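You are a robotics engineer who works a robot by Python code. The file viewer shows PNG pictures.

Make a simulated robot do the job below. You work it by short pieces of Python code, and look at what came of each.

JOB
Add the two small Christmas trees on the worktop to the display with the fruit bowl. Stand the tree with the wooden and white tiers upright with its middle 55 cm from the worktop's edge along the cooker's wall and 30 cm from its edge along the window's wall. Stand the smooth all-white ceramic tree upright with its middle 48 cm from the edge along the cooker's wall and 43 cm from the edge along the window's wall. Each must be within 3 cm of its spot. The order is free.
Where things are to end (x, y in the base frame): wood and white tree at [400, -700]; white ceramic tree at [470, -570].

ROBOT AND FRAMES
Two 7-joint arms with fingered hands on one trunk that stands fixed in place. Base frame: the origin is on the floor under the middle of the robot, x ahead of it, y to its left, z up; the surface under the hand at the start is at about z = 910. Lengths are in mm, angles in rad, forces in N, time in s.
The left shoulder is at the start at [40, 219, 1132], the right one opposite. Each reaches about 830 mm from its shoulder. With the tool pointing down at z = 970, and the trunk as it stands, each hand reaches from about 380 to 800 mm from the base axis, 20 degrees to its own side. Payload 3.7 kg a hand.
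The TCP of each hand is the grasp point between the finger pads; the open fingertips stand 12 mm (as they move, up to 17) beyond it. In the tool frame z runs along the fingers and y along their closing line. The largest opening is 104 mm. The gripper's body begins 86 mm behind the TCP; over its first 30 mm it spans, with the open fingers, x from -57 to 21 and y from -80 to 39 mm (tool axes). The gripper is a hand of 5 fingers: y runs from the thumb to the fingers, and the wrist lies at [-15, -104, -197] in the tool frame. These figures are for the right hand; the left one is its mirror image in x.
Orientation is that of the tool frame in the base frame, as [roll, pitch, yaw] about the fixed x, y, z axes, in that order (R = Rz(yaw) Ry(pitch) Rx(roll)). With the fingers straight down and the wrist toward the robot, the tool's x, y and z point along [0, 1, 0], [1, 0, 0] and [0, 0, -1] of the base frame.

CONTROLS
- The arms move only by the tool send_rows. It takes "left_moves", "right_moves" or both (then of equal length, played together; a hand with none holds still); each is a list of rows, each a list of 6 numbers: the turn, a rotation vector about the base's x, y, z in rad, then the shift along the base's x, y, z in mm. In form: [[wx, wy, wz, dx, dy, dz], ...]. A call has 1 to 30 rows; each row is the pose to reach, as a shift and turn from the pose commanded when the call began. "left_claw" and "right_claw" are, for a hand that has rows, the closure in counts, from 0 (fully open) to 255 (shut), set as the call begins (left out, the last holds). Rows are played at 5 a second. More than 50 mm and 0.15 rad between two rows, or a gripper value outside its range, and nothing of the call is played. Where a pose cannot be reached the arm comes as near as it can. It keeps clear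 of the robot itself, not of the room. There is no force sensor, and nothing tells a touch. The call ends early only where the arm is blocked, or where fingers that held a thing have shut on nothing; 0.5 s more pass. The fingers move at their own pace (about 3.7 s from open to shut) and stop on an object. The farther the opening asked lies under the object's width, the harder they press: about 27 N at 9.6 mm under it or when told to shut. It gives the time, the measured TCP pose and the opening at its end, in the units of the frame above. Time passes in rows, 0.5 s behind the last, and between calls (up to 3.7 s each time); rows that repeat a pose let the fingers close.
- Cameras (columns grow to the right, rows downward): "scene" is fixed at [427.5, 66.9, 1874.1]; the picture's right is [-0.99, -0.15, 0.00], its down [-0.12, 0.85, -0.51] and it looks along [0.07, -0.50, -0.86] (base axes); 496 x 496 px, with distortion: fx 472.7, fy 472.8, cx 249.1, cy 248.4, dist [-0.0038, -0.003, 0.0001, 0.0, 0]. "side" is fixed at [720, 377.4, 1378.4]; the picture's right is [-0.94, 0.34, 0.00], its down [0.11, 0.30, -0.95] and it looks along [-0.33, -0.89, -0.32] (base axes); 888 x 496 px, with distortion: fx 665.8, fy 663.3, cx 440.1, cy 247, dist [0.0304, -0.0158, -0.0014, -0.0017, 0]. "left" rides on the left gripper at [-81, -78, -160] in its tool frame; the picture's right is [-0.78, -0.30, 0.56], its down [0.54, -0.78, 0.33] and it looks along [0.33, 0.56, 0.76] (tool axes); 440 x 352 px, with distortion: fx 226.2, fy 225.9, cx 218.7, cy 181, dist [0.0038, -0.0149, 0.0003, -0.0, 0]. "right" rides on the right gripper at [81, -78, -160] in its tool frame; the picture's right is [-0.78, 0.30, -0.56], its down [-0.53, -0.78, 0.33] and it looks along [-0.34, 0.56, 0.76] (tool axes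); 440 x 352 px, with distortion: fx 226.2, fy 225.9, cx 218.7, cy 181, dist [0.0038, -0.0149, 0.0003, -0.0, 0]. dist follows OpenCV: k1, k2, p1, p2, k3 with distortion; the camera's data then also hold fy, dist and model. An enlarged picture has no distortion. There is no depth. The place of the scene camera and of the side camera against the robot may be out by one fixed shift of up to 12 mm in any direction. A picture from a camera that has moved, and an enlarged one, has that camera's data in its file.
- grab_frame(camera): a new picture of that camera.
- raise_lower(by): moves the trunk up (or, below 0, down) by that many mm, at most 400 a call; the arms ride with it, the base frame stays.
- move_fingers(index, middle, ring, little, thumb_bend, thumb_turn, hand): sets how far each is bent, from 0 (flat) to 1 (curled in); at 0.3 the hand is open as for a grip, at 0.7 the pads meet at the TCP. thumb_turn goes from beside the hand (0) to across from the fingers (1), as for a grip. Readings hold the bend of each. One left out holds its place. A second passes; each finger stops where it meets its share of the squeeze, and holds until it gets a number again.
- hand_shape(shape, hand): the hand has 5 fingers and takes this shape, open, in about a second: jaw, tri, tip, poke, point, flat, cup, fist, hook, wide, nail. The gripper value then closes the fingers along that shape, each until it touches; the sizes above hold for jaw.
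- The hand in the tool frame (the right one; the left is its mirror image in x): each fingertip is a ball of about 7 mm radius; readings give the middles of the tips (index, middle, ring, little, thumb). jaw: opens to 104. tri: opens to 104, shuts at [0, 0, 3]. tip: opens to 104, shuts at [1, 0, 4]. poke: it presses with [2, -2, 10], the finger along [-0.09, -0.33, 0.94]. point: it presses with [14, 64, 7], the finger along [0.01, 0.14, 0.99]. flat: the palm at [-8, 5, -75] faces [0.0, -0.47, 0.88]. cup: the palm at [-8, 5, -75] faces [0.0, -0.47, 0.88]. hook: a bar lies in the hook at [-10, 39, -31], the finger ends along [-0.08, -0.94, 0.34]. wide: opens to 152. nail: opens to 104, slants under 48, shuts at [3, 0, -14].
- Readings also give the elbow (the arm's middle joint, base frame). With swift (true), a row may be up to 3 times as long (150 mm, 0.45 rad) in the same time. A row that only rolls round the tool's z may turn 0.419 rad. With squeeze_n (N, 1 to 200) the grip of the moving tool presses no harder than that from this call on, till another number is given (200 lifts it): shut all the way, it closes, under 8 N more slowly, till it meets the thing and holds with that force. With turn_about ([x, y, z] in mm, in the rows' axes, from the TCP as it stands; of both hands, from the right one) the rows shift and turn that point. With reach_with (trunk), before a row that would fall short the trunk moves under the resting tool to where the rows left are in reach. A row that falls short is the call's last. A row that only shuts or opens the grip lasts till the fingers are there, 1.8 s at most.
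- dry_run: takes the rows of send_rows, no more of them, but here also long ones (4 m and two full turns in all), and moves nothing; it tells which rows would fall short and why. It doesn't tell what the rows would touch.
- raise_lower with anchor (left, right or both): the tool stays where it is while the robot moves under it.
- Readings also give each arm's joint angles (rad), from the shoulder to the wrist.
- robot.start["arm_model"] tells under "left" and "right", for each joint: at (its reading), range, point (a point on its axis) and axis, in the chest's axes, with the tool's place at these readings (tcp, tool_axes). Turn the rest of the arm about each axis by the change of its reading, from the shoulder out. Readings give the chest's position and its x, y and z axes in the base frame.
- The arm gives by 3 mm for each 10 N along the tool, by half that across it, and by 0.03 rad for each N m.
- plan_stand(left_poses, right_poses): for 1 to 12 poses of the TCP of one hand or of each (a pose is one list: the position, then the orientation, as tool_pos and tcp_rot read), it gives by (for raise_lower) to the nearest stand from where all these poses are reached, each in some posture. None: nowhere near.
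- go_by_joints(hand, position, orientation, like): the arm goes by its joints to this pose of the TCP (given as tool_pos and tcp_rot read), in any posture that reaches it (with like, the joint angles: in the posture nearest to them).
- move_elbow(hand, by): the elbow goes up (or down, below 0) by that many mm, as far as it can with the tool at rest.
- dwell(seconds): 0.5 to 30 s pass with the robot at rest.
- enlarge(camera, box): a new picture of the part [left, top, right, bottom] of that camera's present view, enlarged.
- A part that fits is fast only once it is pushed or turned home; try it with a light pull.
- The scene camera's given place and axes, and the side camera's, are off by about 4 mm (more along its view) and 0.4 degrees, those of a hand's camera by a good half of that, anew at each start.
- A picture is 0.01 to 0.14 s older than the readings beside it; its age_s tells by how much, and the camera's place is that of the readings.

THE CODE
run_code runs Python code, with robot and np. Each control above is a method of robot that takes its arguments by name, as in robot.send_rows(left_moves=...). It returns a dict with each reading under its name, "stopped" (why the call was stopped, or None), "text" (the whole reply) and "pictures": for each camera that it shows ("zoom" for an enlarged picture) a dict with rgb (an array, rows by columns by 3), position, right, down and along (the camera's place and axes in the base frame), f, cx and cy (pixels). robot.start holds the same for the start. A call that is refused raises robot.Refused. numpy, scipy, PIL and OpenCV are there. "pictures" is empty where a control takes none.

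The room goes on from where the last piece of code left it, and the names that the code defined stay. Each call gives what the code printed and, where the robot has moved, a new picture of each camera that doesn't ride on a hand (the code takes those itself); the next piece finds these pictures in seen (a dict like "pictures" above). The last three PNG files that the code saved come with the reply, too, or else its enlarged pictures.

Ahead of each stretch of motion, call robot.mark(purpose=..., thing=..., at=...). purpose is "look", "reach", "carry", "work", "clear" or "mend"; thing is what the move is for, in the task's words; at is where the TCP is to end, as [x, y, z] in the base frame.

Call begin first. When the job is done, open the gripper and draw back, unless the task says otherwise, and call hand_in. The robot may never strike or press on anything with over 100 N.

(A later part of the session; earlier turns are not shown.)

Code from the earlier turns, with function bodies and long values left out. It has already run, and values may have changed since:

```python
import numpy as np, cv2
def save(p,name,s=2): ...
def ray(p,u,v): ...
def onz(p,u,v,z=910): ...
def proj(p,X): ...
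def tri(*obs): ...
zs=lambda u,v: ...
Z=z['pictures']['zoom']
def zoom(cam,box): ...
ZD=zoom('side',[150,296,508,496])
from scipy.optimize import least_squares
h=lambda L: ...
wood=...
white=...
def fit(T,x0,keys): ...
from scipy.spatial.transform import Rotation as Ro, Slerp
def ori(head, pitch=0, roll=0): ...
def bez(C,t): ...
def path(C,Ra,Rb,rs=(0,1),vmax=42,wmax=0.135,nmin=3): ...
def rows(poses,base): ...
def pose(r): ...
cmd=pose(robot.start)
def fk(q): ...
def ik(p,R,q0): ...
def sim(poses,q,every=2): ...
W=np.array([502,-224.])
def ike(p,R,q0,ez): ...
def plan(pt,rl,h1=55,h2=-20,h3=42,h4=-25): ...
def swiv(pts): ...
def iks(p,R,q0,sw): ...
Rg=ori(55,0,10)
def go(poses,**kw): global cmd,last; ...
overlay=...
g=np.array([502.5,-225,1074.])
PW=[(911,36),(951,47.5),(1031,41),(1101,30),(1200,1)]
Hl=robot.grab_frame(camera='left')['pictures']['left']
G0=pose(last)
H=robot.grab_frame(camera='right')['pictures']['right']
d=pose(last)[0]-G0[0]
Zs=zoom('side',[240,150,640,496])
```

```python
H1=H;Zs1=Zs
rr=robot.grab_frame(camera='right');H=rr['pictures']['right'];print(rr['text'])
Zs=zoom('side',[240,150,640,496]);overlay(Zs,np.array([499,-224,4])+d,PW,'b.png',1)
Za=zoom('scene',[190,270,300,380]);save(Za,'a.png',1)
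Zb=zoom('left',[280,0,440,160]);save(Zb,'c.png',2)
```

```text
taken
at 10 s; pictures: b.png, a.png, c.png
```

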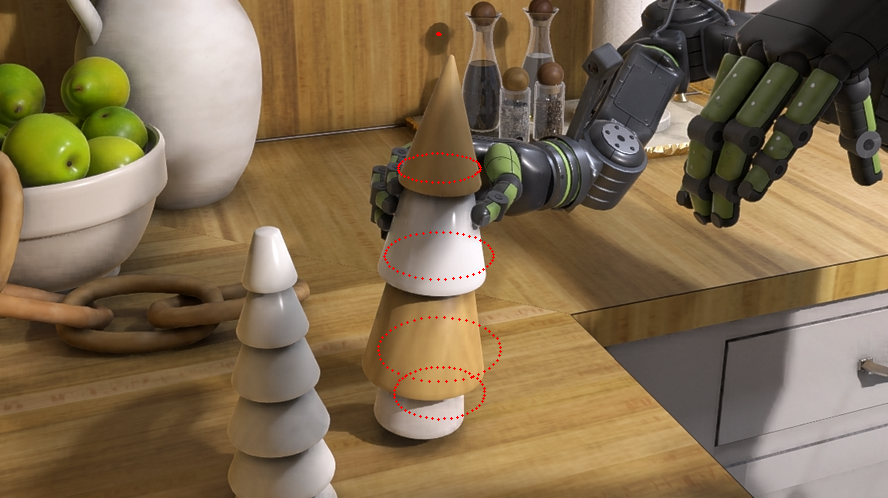

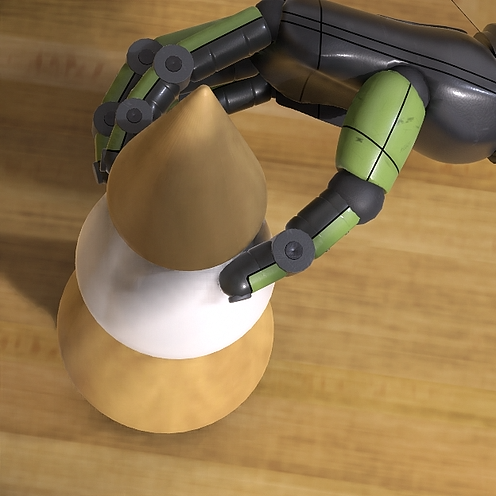

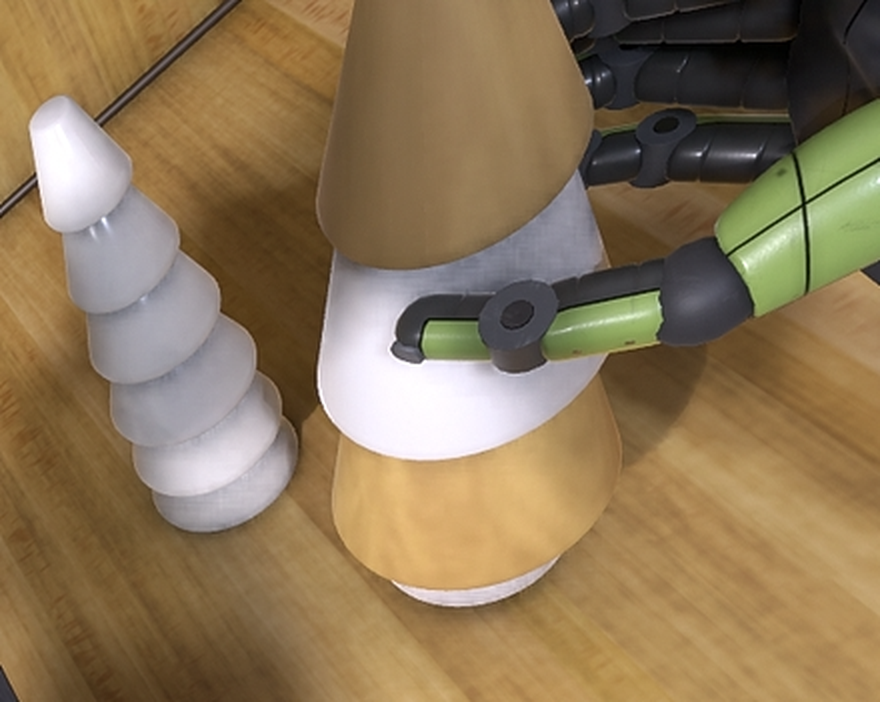

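```python
ZS0=zoom('scene',[110,270,280,440])
def resid(p,obs,prof,base,ax,shift=np.zeros(3)):
    o_=[]
    for i,pts in obs.items():
        c=base+shift+ax*(prof[i][0]-910)
        for u,v in pts:
            o,r=ray(p,u,v)
            if i==len(prof)-1:
                e=(c-o)-r*((c-o)@r);o_+=list(2*e)
            else:
                e1=np.cross(ax,[1,0,0]);e1/=np.linalg.norm(e1);e2=np.cross(ax,e1)
                a=np.linspace(0,2*np.pi,1441);X=c+prof[i][1]*(np.outer(np.cos(a),e1)+np.outer(np.sin(a),e2))-o
                dd=np.linalg.norm(X-np.outer(X@r,r),axis=1).min()
                Y=o+r*((c-o)@ax)/(r@ax)
                o_.append(dd*np.sign(np.linalg.norm(Y-c)-prof[i][1]))
    return np.array(o_)
up=np.array([0,0,1.])
PW=[(912,35.5),(952,47),(1033,41),(1104,30),(1200,1)]
B0=np.r_[W,910]
def calib(L,prof,B):
    s=least_squares(lambda x:np.concatenate([resid(p,o,prof,B,up,x) for p,o in L]+[0.1*x]),np.zeros(3)+.1,diff_step=None);print('shift',s.x.round(1),s.fun.std().round(2));return s.x
sS=calib([(ZS0,{1:[(285,245),(300,285),(355,309),(405,289),(425,243)],2:[(287,200),(305,243),(352,262),(398,243),(416,200)],3:[(296,155),(310,190),(347,205),(385,190),(399,155)],4:[(343,88)]})],PW,B0)
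sD=calib([wood['D'],(Z,{4:[(519,24)]})],PW,B0)
def fitpose(L,prof,B):
    def un(x): a=np.array([x[3]/100,x[4]/100,1]);return x[:3],a/np.linalg.norm(a)
    s=least_squares(lambda x:np.concatenate([resid(p,o,prof,*un(x),sh) for p,o,sh in L]),np.r_[B,.1,.1])
    b,a=un(s.x);print('base',b.round(1),'axis',a.round(3),'lean',np.degrees(np.arccos(a[2])).round(1),'rms',s.fun.std().round(2));return b,a
b,a=fitpose([(Za,{1:[(57,325),(85,400),(165,433),(240,404),(273,330)],2:[(76,260),(105,330),(175,359),(245,331)],3:[(108,195),(130,248),(187,271),(240,251),(267,192)],4:[(204,87)]},sS),
(Zs,{1:[(362,362),(378,389),(425,401),(465,395),(485,372)],0:[(374,410),(390,432),(425,439),(452,433),(463,418)],2:[(378,263),(395,286),(435,296),(470,291),(485,273)],4:[(451,55)]},sD)],PW,B0+[10,-10,15])
bt=cmd[1].inv().apply(b-cmd[0]);at=cmd[1].inv().apply(a);print(bt.round(1),at.round(3))
def upright(a):
    v=np.cross(a,up);return Ro.from_rotvec(v/np.linalg.norm(v)*np.arccos(a[2]))
Rp=Ro.from_euler('z',-67,degrees=True)*upright(a)*cmd[1]
pl=np.array([400,-700,910.])-Rp.apply(bt);print(pl.round(1),Rp.as_matrix().round(2))
c0=cmd[0];end=pl+[0,0,16]
p3=path([c0,c0+[-5,-130,14],end+[50,110,22],end],cmd[1],Rp,vmax=34,wmax=0.1)
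print(len(p3),robot.dry_run(right_moves=rows(p3+[(pl,Rp)],cmd))['text'])
q=sim(p3,np.array(last['right_joint angles']),3)
```

```text
shift [ 2.5 -1.6 11.8] 0.61
shift [-1.3  2.3  5.4] 0.41
base [ 518.1 -237.4  924.3] axis [-0.093 -0.003  0.996] lean 5.3 rms 0.57
[-179.4  -17.6    9.2] [ 0.993  0.099 -0.056]
[ 400.9 -699.9 1090.5] [[ 0.07 -0.2   0.98]
 [ 0.09 -0.97 -0.21]
 [ 0.99  0.1  -0.06]]
17 every row is in reach
right fingertips at the last pose, as now bent (base frame): [[399.0, -729.0, 1099.0], [397.0, -733.0, 1083.0], [392.0, -735.0, 1068.0], [379.0, -734.0, 1053.0], [410.0, -667.0, 1087.0]]
0 [ 501. -248. 1105.] err 0.0 q [ 1.8   1.49 -2.04  2.25  2.47  0.57  0.42] elbow [  85. -532. 1134.] wrist [ 303. -346. 1073.]
3 [ 493. -334. 1112.] err 0.0 q [ 1.82  1.67 -2.    2.27  2.65  0.59  0.24] elbow [  28. -535. 1121.] wrist [ 277. -384. 1082.]
6 [ 477. -430. 1117.] err 0.0 q [ 1.8   1.83 -1.91  2.22  2.79  0.59  0.11] elbow [ -20. -529. 1112.] wrist [ 255. -431. 1091.]
9 [ 457. -525. 1119.] err 0.0 q [ 1.7   1.92 -1.79  2.13  2.86  0.61  0.08] elbow [ -50. -523. 1117.] wrist [ 239. -478. 1096.]
12 [ 431. -619. 1116.] err 0.0 q [ 1.43  1.95 -1.6   2.01  2.86  0.69  0.2 ] elbow [ -60. -520. 1146.] wrist [ 230. -523. 1097.]
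15 [ 404. -692. 1108.] err 0.0 q [ 0.83  1.98 -1.24  1.9   2.86  0.85  0.49] elbow [ -38. -516. 1211.] wrist [ 228. -556. 1093.]
16 [ 401. -700. 1106.] err 0.0 q [ 0.61  2.02 -1.12  1.88  2.86  0.89  0.62] elbow [ -23. -512. 1237.] wrist [ 228. -559. 1092.]
at 10 s; pictures: scene, side, 039_zoom.png
```

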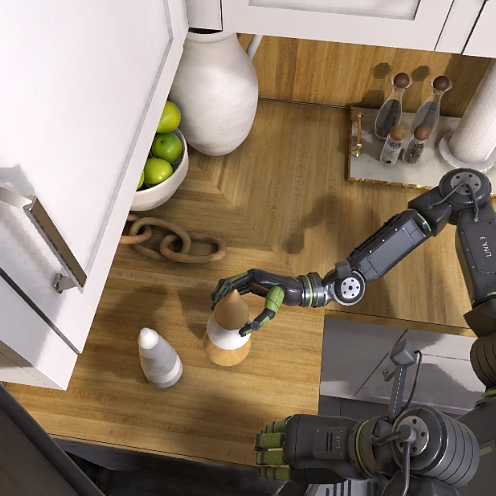

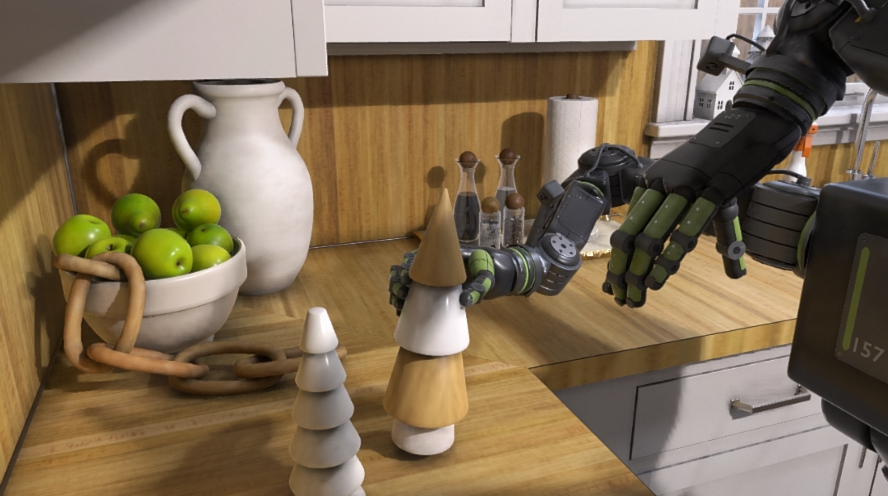

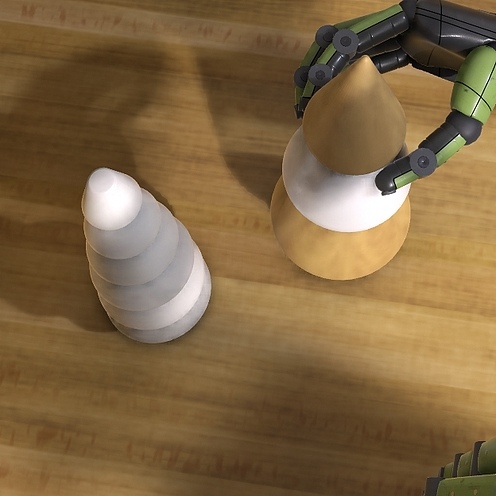

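```python
for hd,pt,rl in ((-12,1,6),(0,1,6),(0,2,6),(6,2,6),(6,3,6)):
    Rp=ori(hd,pt,rl);pl=np.array([400,-700,910.])-Rp.apply(bt);end=pl+[0,0,14]
    p3=path([c0,c0+[-5,-130,8],end+[45,110,10],end],cmd[1],Rp,vmax=34,wmax=0.1)
    print(hd,pt,rl,pl.round(1),Rp.apply(at).round(3))
    for p,R in (p3[7],p3[11],p3[-1]):
        o=[]
        for sw in (-0.4,-0.15,0.1,0.35,0.6):
            q=iks(p,R,np.array([1.2,1.6,-1.4,2.2,2.7,0.9,0.1]),sw)
            o.append('z%4.0f q5 %.2f q6 %.2f'%(fk(q)[2][3][2],q[4],q[5]))
        print('  ',' | '.join(o),fk(q)[2][5].round())
```

```text
-12 1 6 [ 394.3 -697.5 1090.4] [-0.036  0.013  0.999]
   z1002 q5 3.18 q6 0.52 | z1064 q5 2.89 q6 0.55 | z1129 q5 2.66 q6 0.63 | z1191 q5 2.52 q6 0.76 | z1249 q5 2.45 q6 0.90 [ 245. -446. 1081.]
   z1008 q5 3.14 q6 0.58 | z1068 q5 2.92 q6 0.61 | z1130 q5 2.75 q6 0.67 | z1190 q5 2.64 q6 0.77 | z1245 q5 2.58 q6 0.88 [ 225. -507. 1083.]
   z1014 q5 3.03 q6 0.73 | z1070 q5 2.94 q6 0.76 | z1128 q5 2.87 q6 0.81 | z1185 q5 2.82 q6 0.87 | z1237 q5 2.80 q6 0.94 [ 222. -556. 1082.]
0 1 6 [ 393.9 -698.8 1090.4] [-0.038  0.005  0.999]
   z1004 q5 3.38 q6 0.37 | z1065 q5 2.88 q6 0.37 | z1129 q5 2.52 q6 0.47 | z1190 q5 2.34 q6 0.62 | z1247 q5 2.27 q6 0.79 [ 245. -468. 1081.]
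   z1011 q5 3.43 q6 0.34 | z1069 q5 2.92 q6 0.33 | z1129 q5 2.54 q6 0.42 | z1188 q5 2.36 q6 0.56 | z1241 q5 2.28 q6 0.72 [ 216. -539. 1084.]
   z1018 q5 3.30 q6 0.39 | z1072 q5 2.94 q6 0.39 | z1127 q5 2.67 q6 0.46 | z1181 q5 2.51 q6 0.57 | z1231 q5 2.44 q6 0.69 [ 196. -597. 1082.]
0 2 6 [ 397.1 -698.8 1090.5] [-0.021  0.005  1.   ]
   z1005 q5 3.40 q6 0.37 | z1066 q5 2.92 q6 0.37 | z1130 q5 2.55 q6 0.46 | z1192 q5 2.36 q6 0.61 | z1248 q5 2.28 q6 0.78 [ 246. -468. 1083.]
   z1013 q5 3.46 q6 0.35 | z1071 q5 2.97 q6 0.34 | z1131 q5 2.58 q6 0.42 | z1189 q5 2.38 q6 0.55 | z1243 q5 2.30 q6 0.71 [ 218. -539. 1086.]
   z1020 q5 3.33 q6 0.40 | z1073 q5 3.00 q6 0.40 | z1129 q5 2.72 q6 0.46 | z1183 q5 2.54 q6 0.56 | z1233 q5 2.46 q6 0.68 [ 199. -597. 1086.]
6 2 6 [ 397.  -699.1 1090.5] [-0.021  0.003  1.   ]
   z1007 q5 3.56 q6 0.31 | z1067 q5 2.91 q6 0.28 | z1130 q5 2.44 q6 0.39 | z1191 q5 2.24 q6 0.55 | z1247 q5 2.17 q6 0.73 [ 247. -479. 1083.]
   z1015 q5 3.76 q6 0.26 | z1072 q5 2.98 q6 0.20 | z1131 q5 2.37 q6 0.31 | z1188 q5 2.17 q6 0.47 | z1240 q5 2.12 q6 0.65 [ 215. -556. 1086.]
   z1023 q5 3.69 q6 0.26 | z1075 q5 3.03 q6 0.21 | z1129 q5 2.47 q6 0.29 | z1181 q5 2.26 q6 0.43 | z1229 q5 2.20 q6 0.59 [ 189. -618. 1086.]
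6 3 6 [ 400.1 -698.8 1090.5] [-0.004  0.005  1.   ]
   z1008 q5 3.58 q6 0.32 | z1068 q5 2.95 q6 0.28 | z1131 q5 2.47 q6 0.38 | z1192 q5 2.26 q6 0.54 | z1248 q5 2.18 q6 0.72 [ 248. -479. 1085.]
   z1017 q5 3.78 q6 0.27 | z1073 q5 3.06 q6 0.21 | z1132 q5 2.42 q6 0.30 | z1189 q5 2.19 q6 0.46 | z1242 q5 2.13 q6 0.63 [ 217. -556. 1089.]
   z1025 q5 3.72 q6 0.28 | z1077 q5 3.12 q6 0.22 | z1130 q5 2.54 q6 0.29 | z1183 q5 2.29 q6 0.42 | z1231 q5 2.22 q6 0.57 [ 192. -618. 1089.]
at 10 s; pictures: none, as the robot has not moved
```

```python
Rp=ori(2,2.5,6);pl=np.array([400,-700,910.])-Rp.apply(bt);end=pl+[0,0,14]
p3=path([c0,c0+[-5,-130,14],end+[45,110,14],end],cmd[1],Rp,vmax=34,wmax=0.1)
t=robot.dry_run(right_moves=rows(p3+[(pl,Rp)],cmd))['text'];print(t)
if t.startswith('every row'):
    robot.mark(purpose='carry',thing='wood and white tree',at=[float(v) for v in pl])
    go(p3,squeeze_n=26)
    H=robot.grab_frame(camera='right')['pictures']['right']
    bb=cmd[0]+cmd[1].apply(bt)-[0,0,910]
    overlay(H,bb,PW,'a.png')
    Zs=zoom('side',[230,120,570,310]);overlay(Zs,bb+sD,PW,'b.png',1)
    Za=zoom('scene',[245,85,370,210]);overlay(Za,bb+sS,PW,'c.png',1)
```

```text
every row is in reach
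right fingertips at the last pose, as now bent (base frame): [[404.0, -728.0, 1099.0], [403.0, -732.0, 1084.0], [399.0, -735.0, 1068.0], [386.0, -737.0, 1053.0], [400.0, -665.0, 1087.0]]
time_s: 14.7
left_tool_pos: [359.7, -38.6, 1171.4]
left_tcp_rot: [-3.139, -0.002, 1.57]
left_finger_gap: 103.5
left_shape: jaw
left_bend: [0.3, 0.3, 0.3, 0.3, 0.3, 0.97]
left_fingertips: [[-6.7, 58.3, 3.3], [10.9, 59.7, 4.4], [27.6, 59.5, 0.0], [42.7, 56.7, -19.6], [-0.7, -59.6, 1.9]]
left_joint angles: [2.147, 0.199, -1.293, 1.848, 1.576, -1.841, 1.641]
left_elbow: [302.4, 261.8, 1309.1]
right_tool_pos: [396.4, -698.1, 1106.8]
right_tcp_rot: [1.995, -1.456, 1.181]
right_finger_gap: 43.2
right_shape: jaw
right_bend: [0.53, 0.51, 0.5, 0.52, 0.55, 1.0]
right_fingertips: [[5.0, 28.4, 4.1], [-11.5, 32.5, 3.7], [-28.0, 33.6, -0.2], [-42.9, 32.8, -12.3], [-0.2, -32.7, 2.8]]
right_joint angles: [1.403, 2.025, -1.611, 1.798, 2.644, 0.44, 0.445]
right_elbow: [-80.3, -511.7, 1148.0]
right joints allow a turn about the tool's z of: [0.175, -3.142]
trunk travel left (down, up): [-369.0, 102.0]
chest position: [0.9, -3.1, 1130.0]
chest axes: [[1.0, 0.0, -0.0007], [0.0, 1.0, 0.0033], [0.0007, -0.0033, 1.0]]
aim [ 398.6 -698.8 1104.5] rot err [-0.     0.004 -0.003]
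at 15 s; pictures: scene, side, a.png, b.png, c.png
```

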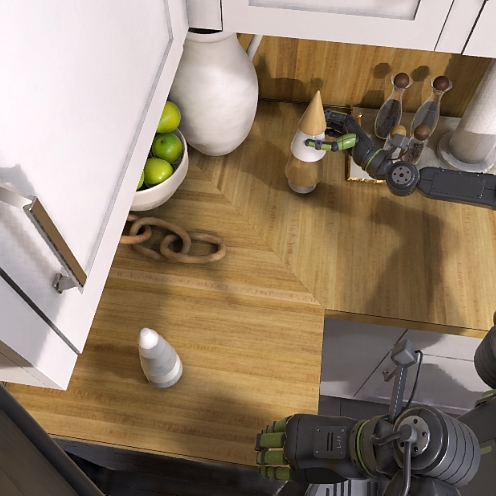

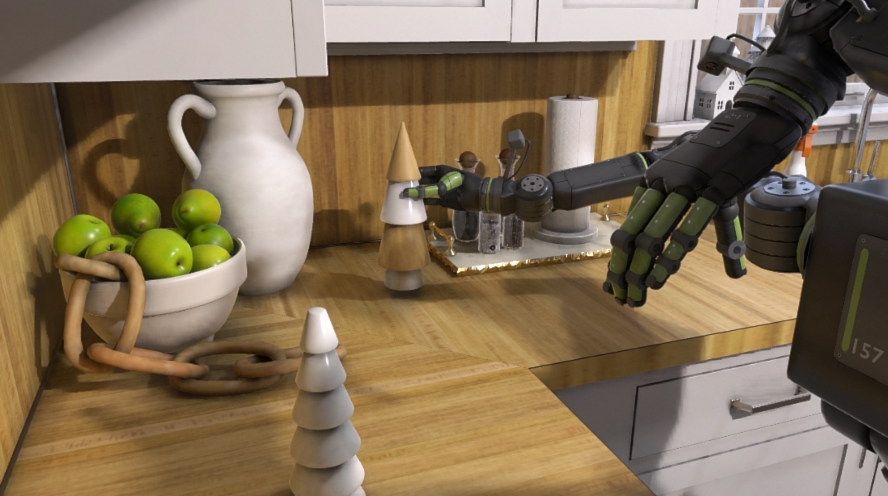

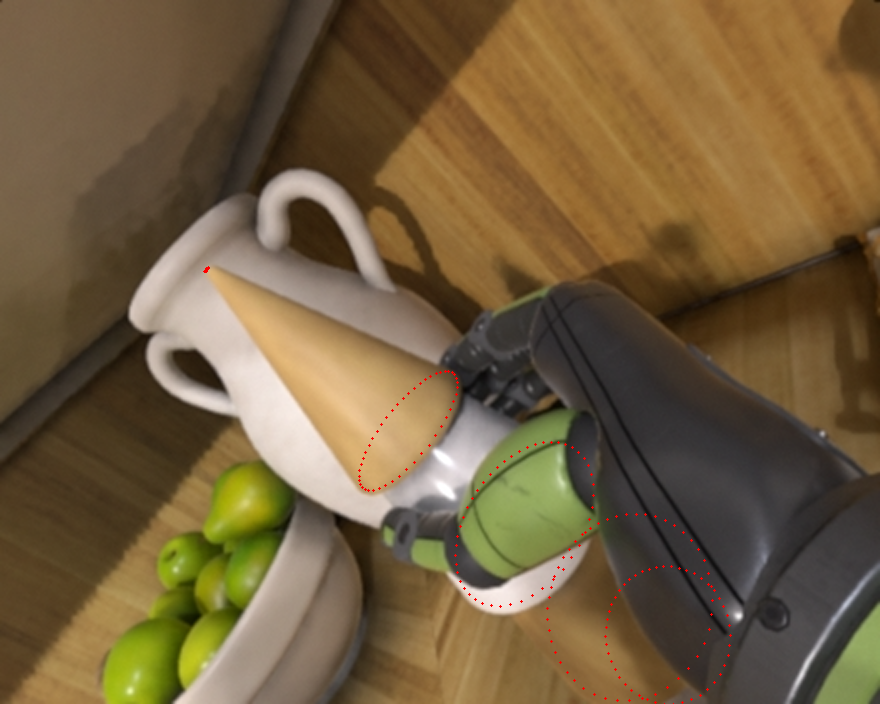

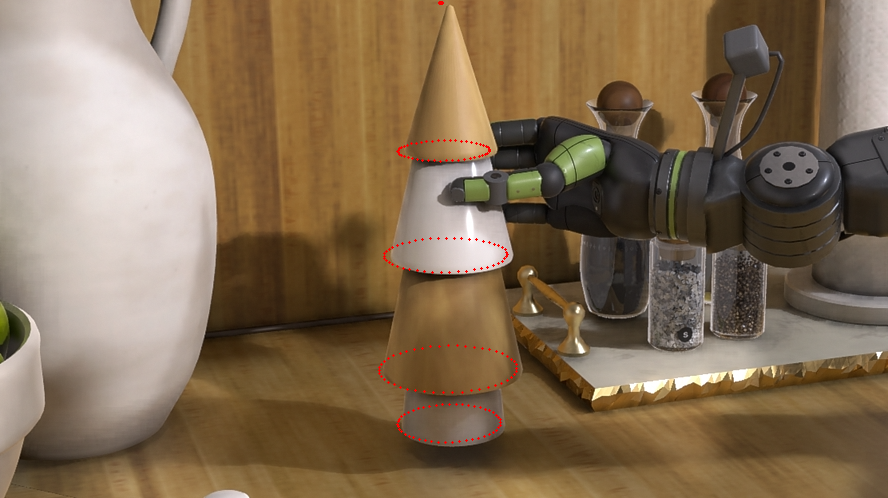

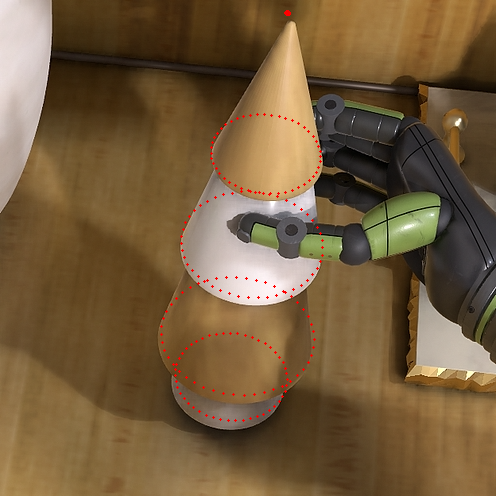

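```python
pl=np.array([401,-700,1087.])
robot.mark(purpose='carry',thing='wood and white tree',at=[float(v) for v in pl])
c1=cmd[0]
go([(c1+(pl-c1)*f,Rp) for f in (0.35,0.68,0.88,1)])
Zs=zoom('side',[230,120,570,310]);overlay(Zs,np.array([399,-700,-1])+sD,PW,'b.png',1)
Za=zoom('scene',[245,85,370,210]);save(Za,'c.png',1)
Zq=zoom('side',[330,235,480,318]);save(Zq,'a.png',1)
```

```text
time_s: 15.8
left_tool_pos: [358.1, -37.7, 1171.3]
left_tcp_rot: [-3.141, -0.002, 1.57]
left_finger_gap: 103.5
left_shape: jaw
left_bend: [0.3, 0.3, 0.3, 0.3, 0.3, 0.97]
left_fingertips: [[-6.7, 58.3, 3.3], [10.9, 59.7, 4.4], [27.6, 59.5, 0.0], [42.7, 56.7, -19.6], [-0.7, -59.6, 1.9]]
left_joint angles: [2.147, 0.199, -1.293, 1.848, 1.576, -1.841, 1.641]
left_elbow: [302.4, 261.8, 1309.1]
right_tool_pos: [399.9, -697.2, 1090.9]
right_tcp_rot: [1.95, -1.454, 1.226]
right_finger_gap: 43.2
right_shape: jaw
right_bend: [0.53, 0.51, 0.5, 0.52, 0.55, 1.0]
right_fingertips: [[5.2, 30.1, 3.5], [-11.5, 32.5, 3.7], [-28.0, 33.6, -0.2], [-42.0, 33.0, -11.9], [-0.2, -32.7, 2.8]]
right_joint angles: [1.45, 2.005, -1.688, 1.78, 2.564, 0.461, 0.504]
right_elbow: [-75.6, -513.9, 1144.3]
right joints allow a turn about the tool's z of: [0.175, -2.618]
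trunk travel left (down, up): [-369.0, 102.0]
chest position: [0.7, -3.6, 1130.4]
chest axes: [[1.0, 0.0001, -0.0005], [-0.0001, 1.0, 0.0026], [0.0005, -0.0026, 1.0]]
aim [ 401. -700. 1087.] rot err [-0.004 -0.001 -0.003]
at 16 s; pictures: scene, side, b.png, c.png, a.png
```

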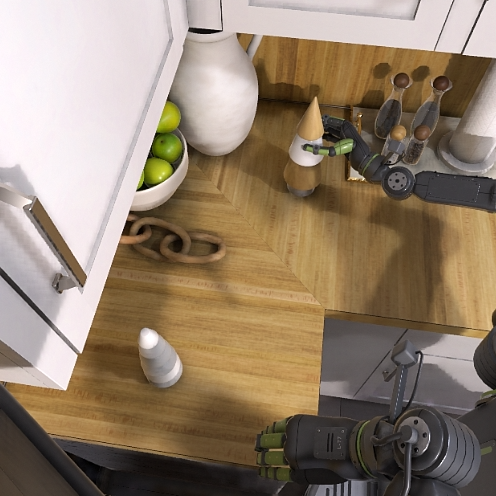

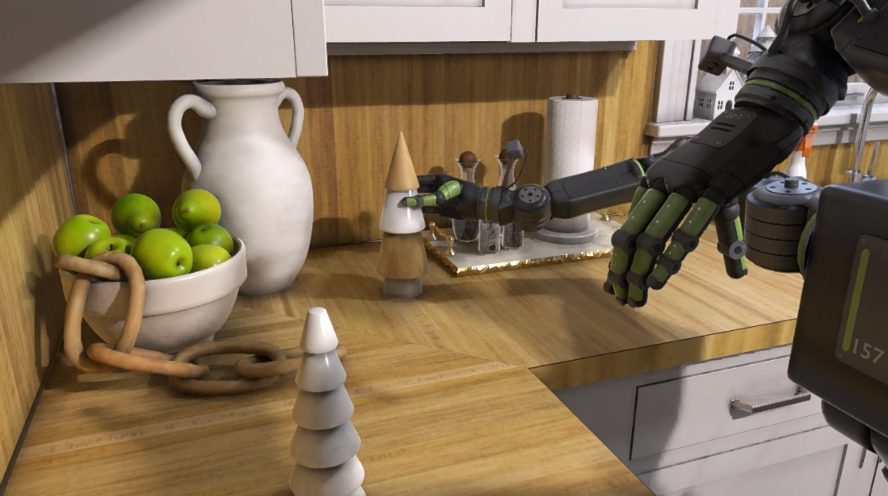

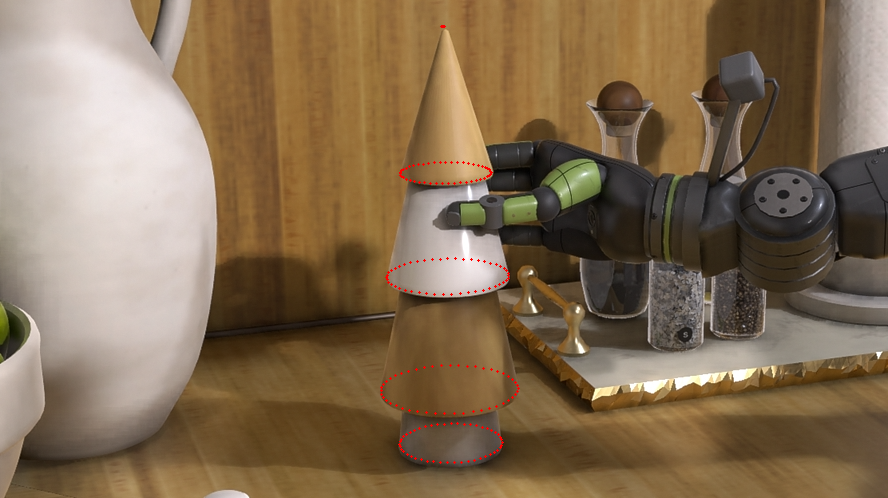

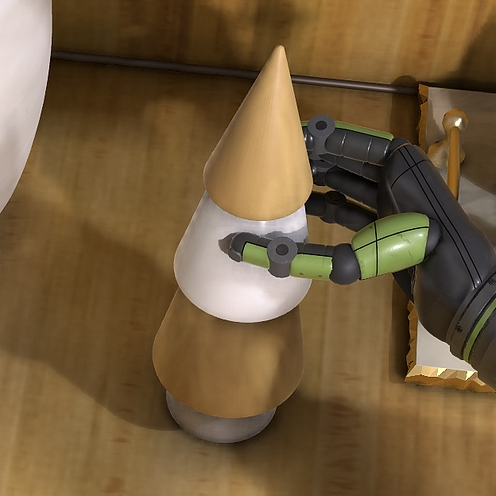

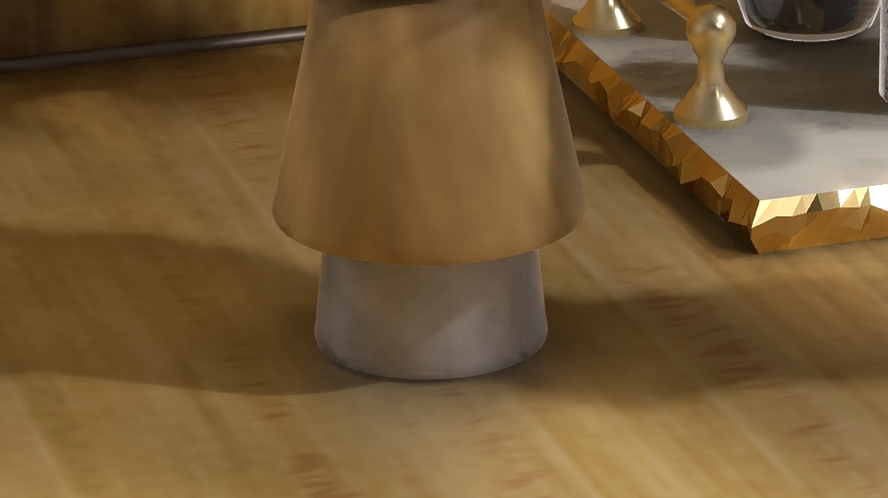

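```python
robot.mark(purpose='clear',thing='wood and white tree',at=[320,-700,1087])
go([cmd],right_claw=0)
# white tree's rims, with the side camera's shift removed
Cw=np.array([636,-183.])
for i,pts in white['D'][1].items():
    s=least_squares(lambda x:[np.hypot(*(onz(ZD,u,v,x[0]+sD[2])[:2]-sD[:2]-[x[2],Cw[1]]))-x[1] for u,v in pts],[910+36*i,30,636]);print(i,s.x.round(1))
HP=np.array([[5,59,3],[-12,59,5],[-27,59,0],[-43,57,-19],[0,-59,2],[0,-60,-25],[0,-55,-55],[-12,65,-20],[-12,62,-45],[-43,58,-45],[-43,30,-80],[0,30,-80],[0,-40,-85],[-50,0,-100],[-50,-30,-129]],float)
def rad(prof,z):
    return max([r for zz,r in prof if zz>z-45]+[0]) if z<prof[-1][0]+15 else -99
def clear(poses,c,rfun):
    o=[]
    for p,R in poses:
        X=p+R.apply(HP);o.append(min(np.hypot(*(x[:2]-c))-rfun(x[2])-9 for x in X))
    return np.round(o)
rw=lambda z:np.interp(z,[910,960,1020,1040,1095,1110,1200],[47,47,41,41,30,30,3])
Rg2=ori(45,0,10);z2=Rg2.as_matrix()[:,2];g2=np.r_[Cw,1048];pre2=g2-70*z2
out=pl-70*Rp.as_matrix()[:,2]
p5=path([pl,pl+[-130,0,3],pl+[-170,10,0],pre2-230*z2,pre2],Rp,Rg2,rs=(0.15,0.85),vmax=45)
print(len(p5),clear(p5,np.array([400,-698]),rw));print(clear(p5,np.array([182,-794]),lambda z:25));print(clear(p5,Cw,lambda z:32))
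print(robot.dry_run(right_moves=rows(p5+[(g2,Rg2)],cmd))['text'])
q=sim(p5,np.array(last['right_joint angles']),1)
Zs=zoom('side',[230,120,570,310]);overlay(Zs,np.array([399,-700,-1])+sD,PW,'b.png',1)
```

```text
time_s: 17.6
left_tool_pos: [357.9, -38.1, 1171.3]
left_tcp_rot: [-3.141, -0.002, 1.57]
left_finger_gap: 103.5
left_shape: jaw
left_bend: [0.3, 0.3, 0.3, 0.3, 0.3, 0.97]
left_fingertips: [[-6.7, 58.3, 3.3], [10.9, 59.7, 4.4], [27.6, 59.5, 0.0], [42.7, 56.7, -19.6], [-0.7, -59.6, 1.9]]
left_joint angles: [2.147, 0.197, -1.293, 1.847, 1.576, -1.841, 1.641]
left_elbow: [300.2, 262.6, 1308.6]
right_tool_pos: [400.1, -698.5, 1088.0]
right_tcp_rot: [1.995, -1.456, 1.179]
right_finger_gap: 94.6
right_shape: jaw
right_bend: [0.31, 0.3, 0.3, 0.31, 0.36, 0.97]
right_fingertips: [[5.3, 58.3, 3.7], [-10.6, 59.0, 4.1], [-28.7, 59.7, 2.2], [-43.0, 57.1, -18.6], [-0.1, -58.1, 1.1]]
right_joint angles: [1.45, 2.004, -1.691, 1.778, 2.566, 0.461, 0.506]
right_elbow: [-74.1, -516.8, 1140.3]
right joints allow a turn about the tool's z of: [0.175, -2.618]
trunk travel left (down, up): [-369.0, 102.0]
chest position: [0.5, -3.5, 1130.4]
chest axes: [[1.0, 0.0, -0.0003], [0.0, 1.0, 0.0026], [0.0003, -0.0026, 1.0]]
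aim [ 401. -700. 1087.] rot err [-0.     0.004 -0.005]
5 [1088.8   17.6  635.5]
4 [1053.3   23.7  635.6]
3 [1017.3   29.3  635.6]
2 [979.1  34.3 635.6]
1 [942.2  36.7 635.9]
17 [ 17.  29.  44.  37.  25.  33.  52.  74. 107. 144. 177. 213. 248. 282. 313. 334. 345.]
[ 99.  77.  53.  63. 100. 142. 184. 220. 257. 296. 335. 375. 418. 461. 498. 523. 536.]
[481. 495. 509. 501. 469. 432. 393. 354. 314. 275. 235. 195. 154. 113.  79.  57.  47.]
every row is in reach
right fingertips at the last pose, as now bent (base frame): [[678.0, -220.0, 1065.0], [681.0, -221.0, 1048.0], [681.0, -226.0, 1031.0], [667.0, -240.0, 1016.0], [595.0, -140.0, 1038.0]]
0 [ 386. -700. 1087.] err 0.0 q [ 1.5   2.03 -1.74  1.77  2.5   0.43  0.56] elbow [ -85. -510. 1138.] wrist [ 185. -605. 1070.]
1 [ 357. -699. 1088.] err 0.0 q [ 1.53  2.13 -1.76  1.82  2.44  0.38  0.58] elbow [-111. -498. 1134.] wrist [ 155. -603. 1071.]
2 [ 318. -687. 1087.] err 0.0 q [ 1.77  2.28 -1.82  1.84  2.29  0.15  0.59] elbow [-149. -471. 1090.] wrist [ 111. -607. 1068.]
3 [ 304. -659. 1084.] err 0.0 q [ 2.02  2.4  -1.85  1.86  2.28 -0.13  0.46] elbow [-157. -447. 1032.] wrist [  87. -607. 1061.]
4 [ 312. -616. 1079.] err 0.0 q [ 2.11  2.44 -1.89  1.92  2.29 -0.23  0.4 ] elbow [-156. -437. 1009.] wrist [  91. -590. 1054.]
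5 [ 329. -576. 1074.] err 0.0 q [ 2.14  2.44 -1.95  1.99  2.28 -0.23  0.38] elbow [-151. -437. 1002.] wrist [ 107. -568. 1047.]
6 [ 350. -537. 1070.] err 0.0 q [ 2.15  2.41 -2.02  2.05  2.27 -0.18  0.38] elbow [-144. -443. 1001.] wrist [ 129. -544. 1042.]
7 [ 374. -499. 1066.] err 0.0 q [ 2.16  2.36 -2.1   2.11  2.26 -0.1   0.37] elbow [-131. -454. 1005.] wrist [ 153. -520. 1037.]
8 [ 398. -463. 1062.] err 0.0 q [ 2.18  2.27 -2.2   2.15  2.25 -0.    0.37] elbow [-113. -470. 1013.] wrist [ 179. -495. 1032.]
9 [ 424. -426. 1059.] err 0.0 q [ 2.21  2.17 -2.31  2.17  2.26  0.11  0.36] elbow [ -86. -489. 1022.] wrist [ 207. -470. 1028.]
10 [ 450. -391. 1056.] err 0.0 q [ 2.29  2.04 -2.45  2.18  2.26  0.22  0.37] elbow [ -51. -506. 1033.] wrist [ 236. -445. 1024.]
11 [ 477. -356. 1053.] err 0.0 q [ 2.26  1.81 -2.57  2.16  2.13  0.42  0.57] elbow [  -1. -528. 1077.] wrist [ 266. -421. 1021.]
12 [ 506. -322. 1051.] err 0.0 q [ 2.13  1.54 -2.57  2.14  2.18  0.67  0.66] elbow [  65. -535. 1129.] wrist [ 295. -390. 1018.]
13 [ 534. -288. 1049.] err 0.0 q [ 2.03  1.32 -2.53  2.11  2.29  0.85  0.67] elbow [ 127. -522. 1158.] wrist [ 324. -357. 1016.]
14 [ 560. -260. 1048.] err 0.0 q [ 1.97  1.16 -2.48  2.06  2.38  0.95  0.67] elbow [ 173. -503. 1171.] wrist [ 350. -328. 1015.]
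15 [ 578. -242. 1048.] err 0.0 q [ 1.93  1.06 -2.45  2.01  2.44  0.99  0.68] elbow [ 199. -489. 1177.] wrist [ 367. -310. 1015.]
16 [ 587. -232. 1048.] err 0.0 q [ 1.92  1.02 -2.43  1.99  2.47  1.    0.68] elbow [ 211. -481. 1178.] wrist [ 376. -301. 1015.]
at 19 s; pictures: scene, side, b.png
```

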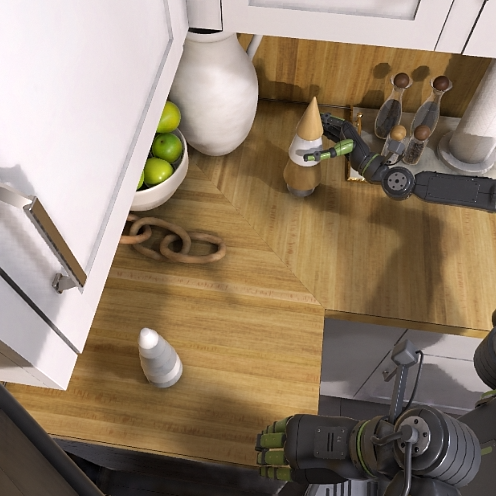

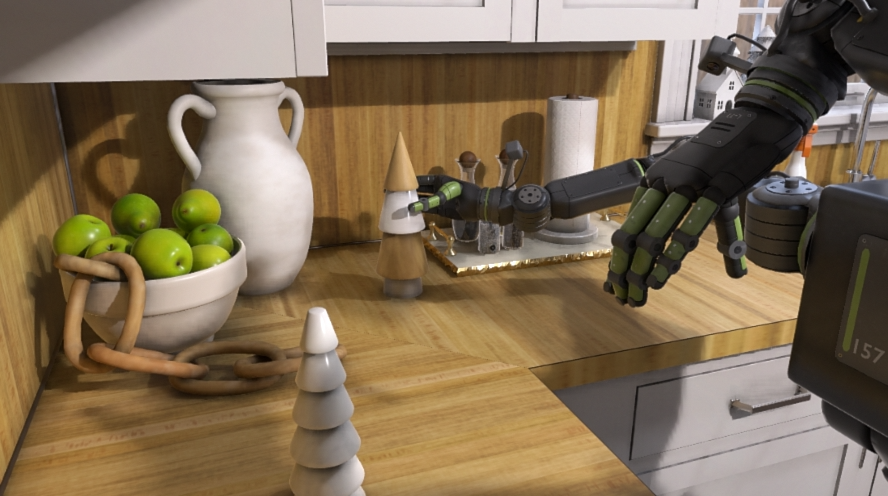

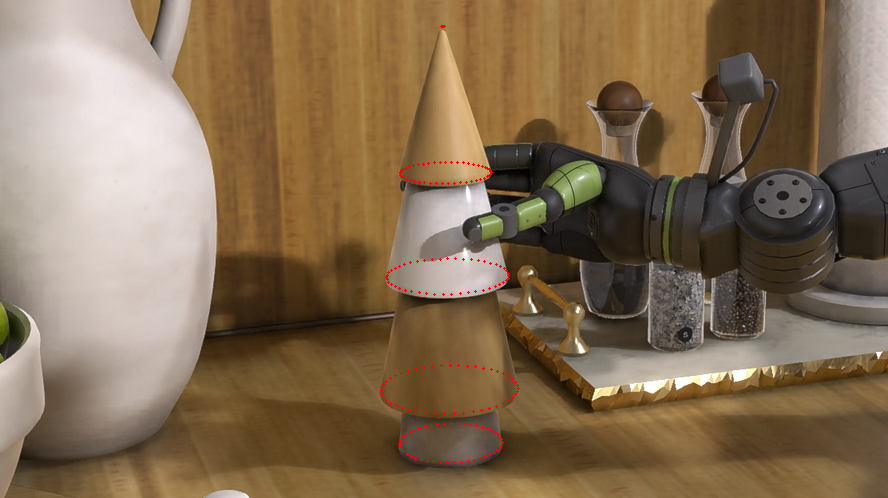

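```python
p5=path([pl,pl+[-130,0,3],pl+[-165,10,0],pre2-220*z2,pre2],Rp,Rg2,rs=(0.33,0.95),vmax=45)
cl=clear(p5,np.array([400,-698]),rw);print(cl)
t=robot.dry_run(right_moves=rows(p5+[(g2,Rg2)],cmd))['text'];print(t)
if t.startswith('every row') and cl.min()>12:
    robot.mark(purpose='reach',thing='white ceramic tree',at=[float(v) for v in g2])
    go(p5)
    PC=[(912,38),(942,36.7),(979,34.3),(1017.3,29.3),(1053.3,23.7),(1088.8,17.6),(1123,8)]
    H=robot.grab_frame(camera='right')['pictures']['right']
    overlay(H,Cw,PC,'a.png')
    ZH=zoom('right',[110,160,310,320]);overlay(ZH,Cw,PC,'b.png',2)
    Zs=zoom('side',[150,296,508,496]);overlay(Zs,np.r_[Cw,0]+sD,PC,'c.png',1)
```

```text
[ 17.  28.  47.  42.  30.  37.  60.  83. 113. 149. 186. 220. 256. 287. 314. 334. 345.]
every row is in reach
right fingertips at the last pose, as now bent (base frame): [[678.0, -220.0, 1065.0], [681.0, -221.0, 1048.0], [681.0, -226.0, 1031.0], [667.0, -240.0, 1016.0], [595.0, -140.0, 1038.0]]
time_s: 26.1
left_tool_pos: [359.8, -37.9, 1172.4]
left_tcp_rot: [-3.139, -0.002, 1.57]
left_finger_gap: 103.5
left_shape: jaw
left_bend: [0.3, 0.3, 0.3, 0.3, 0.3, 0.97]
left_fingertips: [[-6.7, 58.3, 3.3], [10.9, 59.7, 4.4], [27.6, 59.5, 0.0], [42.7, 56.7, -19.6], [-0.7, -59.6, 1.9]]
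left_joint angles: [2.145, 0.194, -1.297, 1.852, 1.574, -1.84, 1.648]
left_elbow: [302.7, 259.7, 1310.7]
right_tool_pos: [584.3, -230.9, 1047.5]
right_tcp_rot: [1.574, -1.392, 2.352]
right_finger_gap: 94.6
right_shape: jaw
right_bend: [0.31, 0.3, 0.3, 0.31, 0.36, 0.97]
right_fingertips: [[5.3, 58.3, 3.7], [-10.6, 59.0, 4.1], [-28.7, 59.7, 2.2], [-43.0, 57.1, -18.6], [-0.1, -58.1, 1.1]]
right_joint angles: [1.681, 1.112, -2.119, 2.009, 2.471, 0.922, 0.504]
right_elbow: [195.7, -495.8, 1140.5]
right joints allow a turn about the tool's z of: [0.349, -4.538]
trunk travel left (down, up): [-369.0, 102.0]
chest position: [1.1, -1.7, 1132.6]
chest axes: [[1.0, 0.0, -0.0017], [0.0, 1.0, 0.0016], [0.0017, -0.0016, 1.0]]
aim [ 586.5 -232.5 1048. ] rot err [-0.003 -0.003 -0.001]
at 28 s; pictures: scene, side, a.png, b.png, c.png
```

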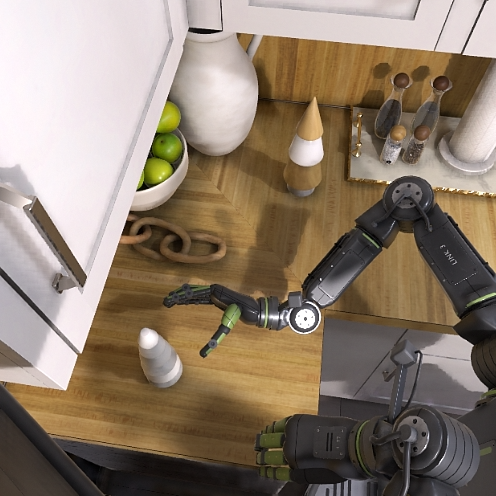

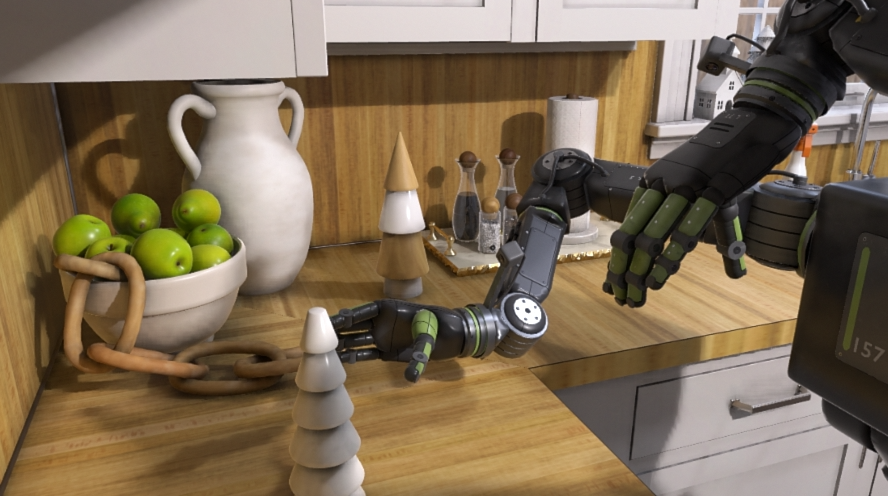

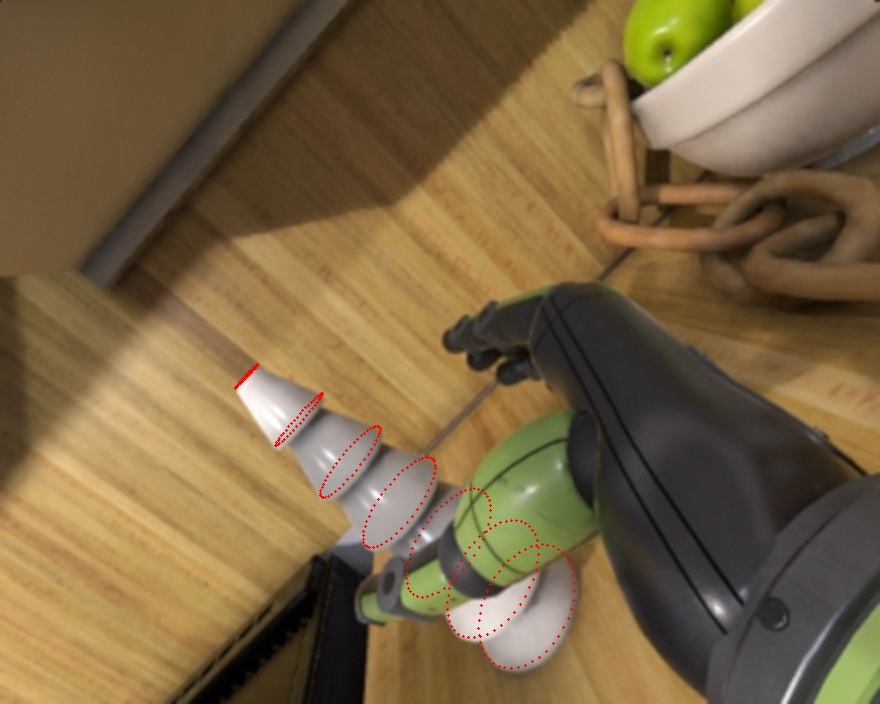

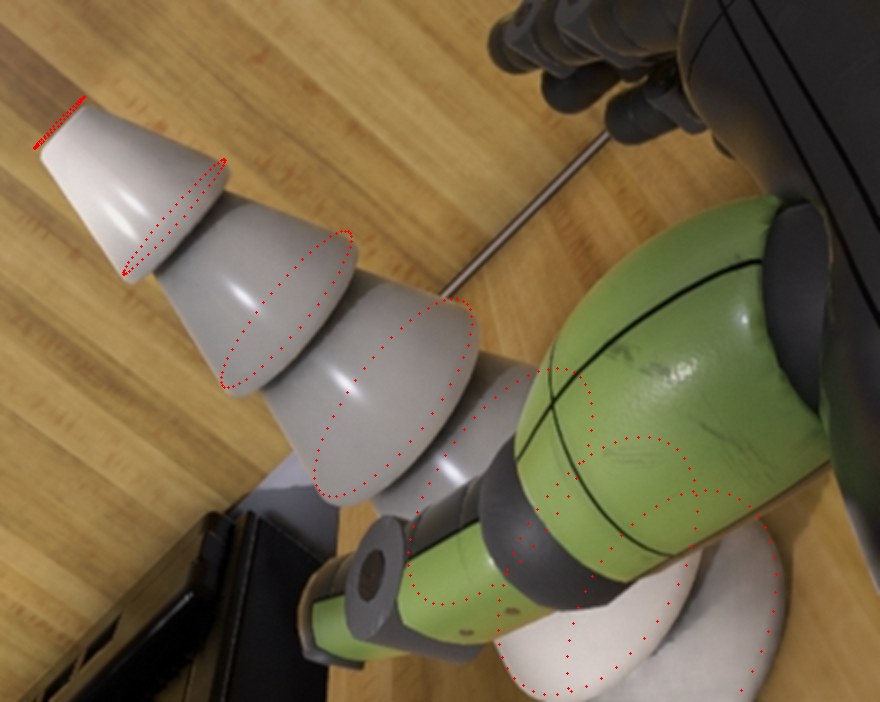

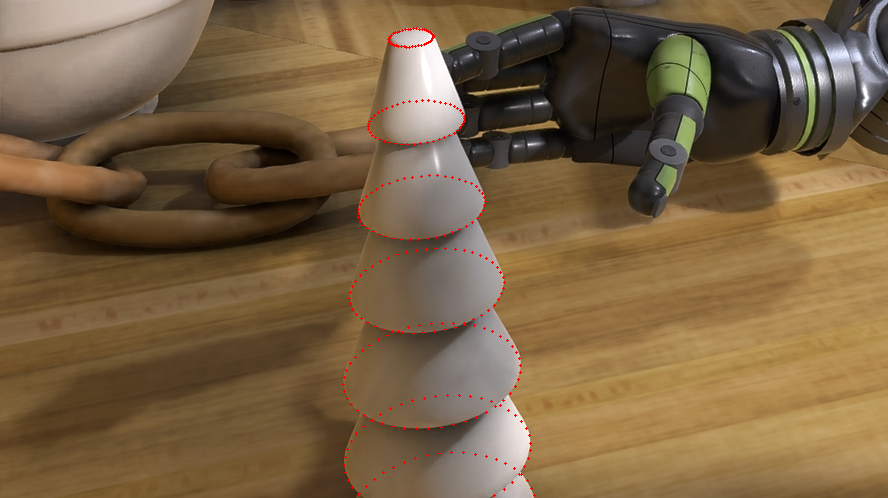

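```python
g2=np.array([635.8,-185.3,1046.])
robot.mark(purpose='reach',thing='white ceramic tree',at=[float(v) for v in g2])
import io,contextlib
with contextlib.redirect_stdout(io.StringIO()): go(path([cmd[0],g2],Rg2,Rg2,vmax=24),right_claw=45)
print(last['stopped'],last['right_tool_pos'],last['right_finger_gap'])
if not last['stopped']:
    go([cmd],right_claw=255,squeeze_n=26)
ZH=zoom('right',[110,160,310,320]);overlay(ZH,np.r_[Cw,-2],PC,'b.png',2)
Zs=zoom('side',[150,296,508,496]);overlay(Zs,np.r_[Cw,0]+sD,PC,'c.png',1)
Za=zoom('scene',[110,270,280,440]);save(Za,'a.png',1)
```

```text
None [636.0, -184.4, 1047.4] 85.1
time_s: 33.1
left_tool_pos: [359.7, -37.7, 1172.5]
left_tcp_rot: [-3.139, -0.002, 1.57]
left_finger_gap: 103.5
left_shape: jaw
left_bend: [0.3, 0.3, 0.3, 0.3, 0.3, 0.97]
left_fingertips: [[-6.7, 58.3, 3.3], [10.9, 59.7, 4.4], [27.6, 59.5, 0.0], [42.7, 56.7, -19.6], [-0.7, -59.6, 1.9]]
left_joint angles: [2.147, 0.194, -1.297, 1.852, 1.574, -1.841, 1.649]
left_elbow: [302.7, 259.7, 1310.7]
right_tool_pos: [636.1, -184.0, 1047.4]
right_tcp_rot: [1.568, -1.393, 2.361]
right_finger_gap: 34.5
right_shape: jaw
right_bend: [0.55, 0.58, 0.56, 0.46, 0.55, 1.0]
right_fingertips: [[5.8, 25.0, 4.4], [-10.6, 22.8, 4.5], [-28.0, 26.3, -0.4], [-42.7, 40.5, -12.2], [0.4, -25.3, 2.7]]
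right_joint angles: [1.637, 0.895, -2.054, 1.836, 2.569, 0.944, 0.49]
right_elbow: [252.2, -455.5, 1139.8]
right joints allow a turn about the tool's z of: [0.175, -4.538]
trunk travel left (down, up): [-369.0, 102.0]
chest position: [1.3, -1.4, 1132.6]
chest axes: [[1.0, 0.0001, -0.0019], [-0.0001, 1.0, 0.0014], [0.0019, -0.0014, 1.0]]
aim [ 635.8 -185.3 1046. ] rot err [-0.002 -0.003  0.002]
at 33 s; pictures: scene, side, b.png, c.png, a.png
```

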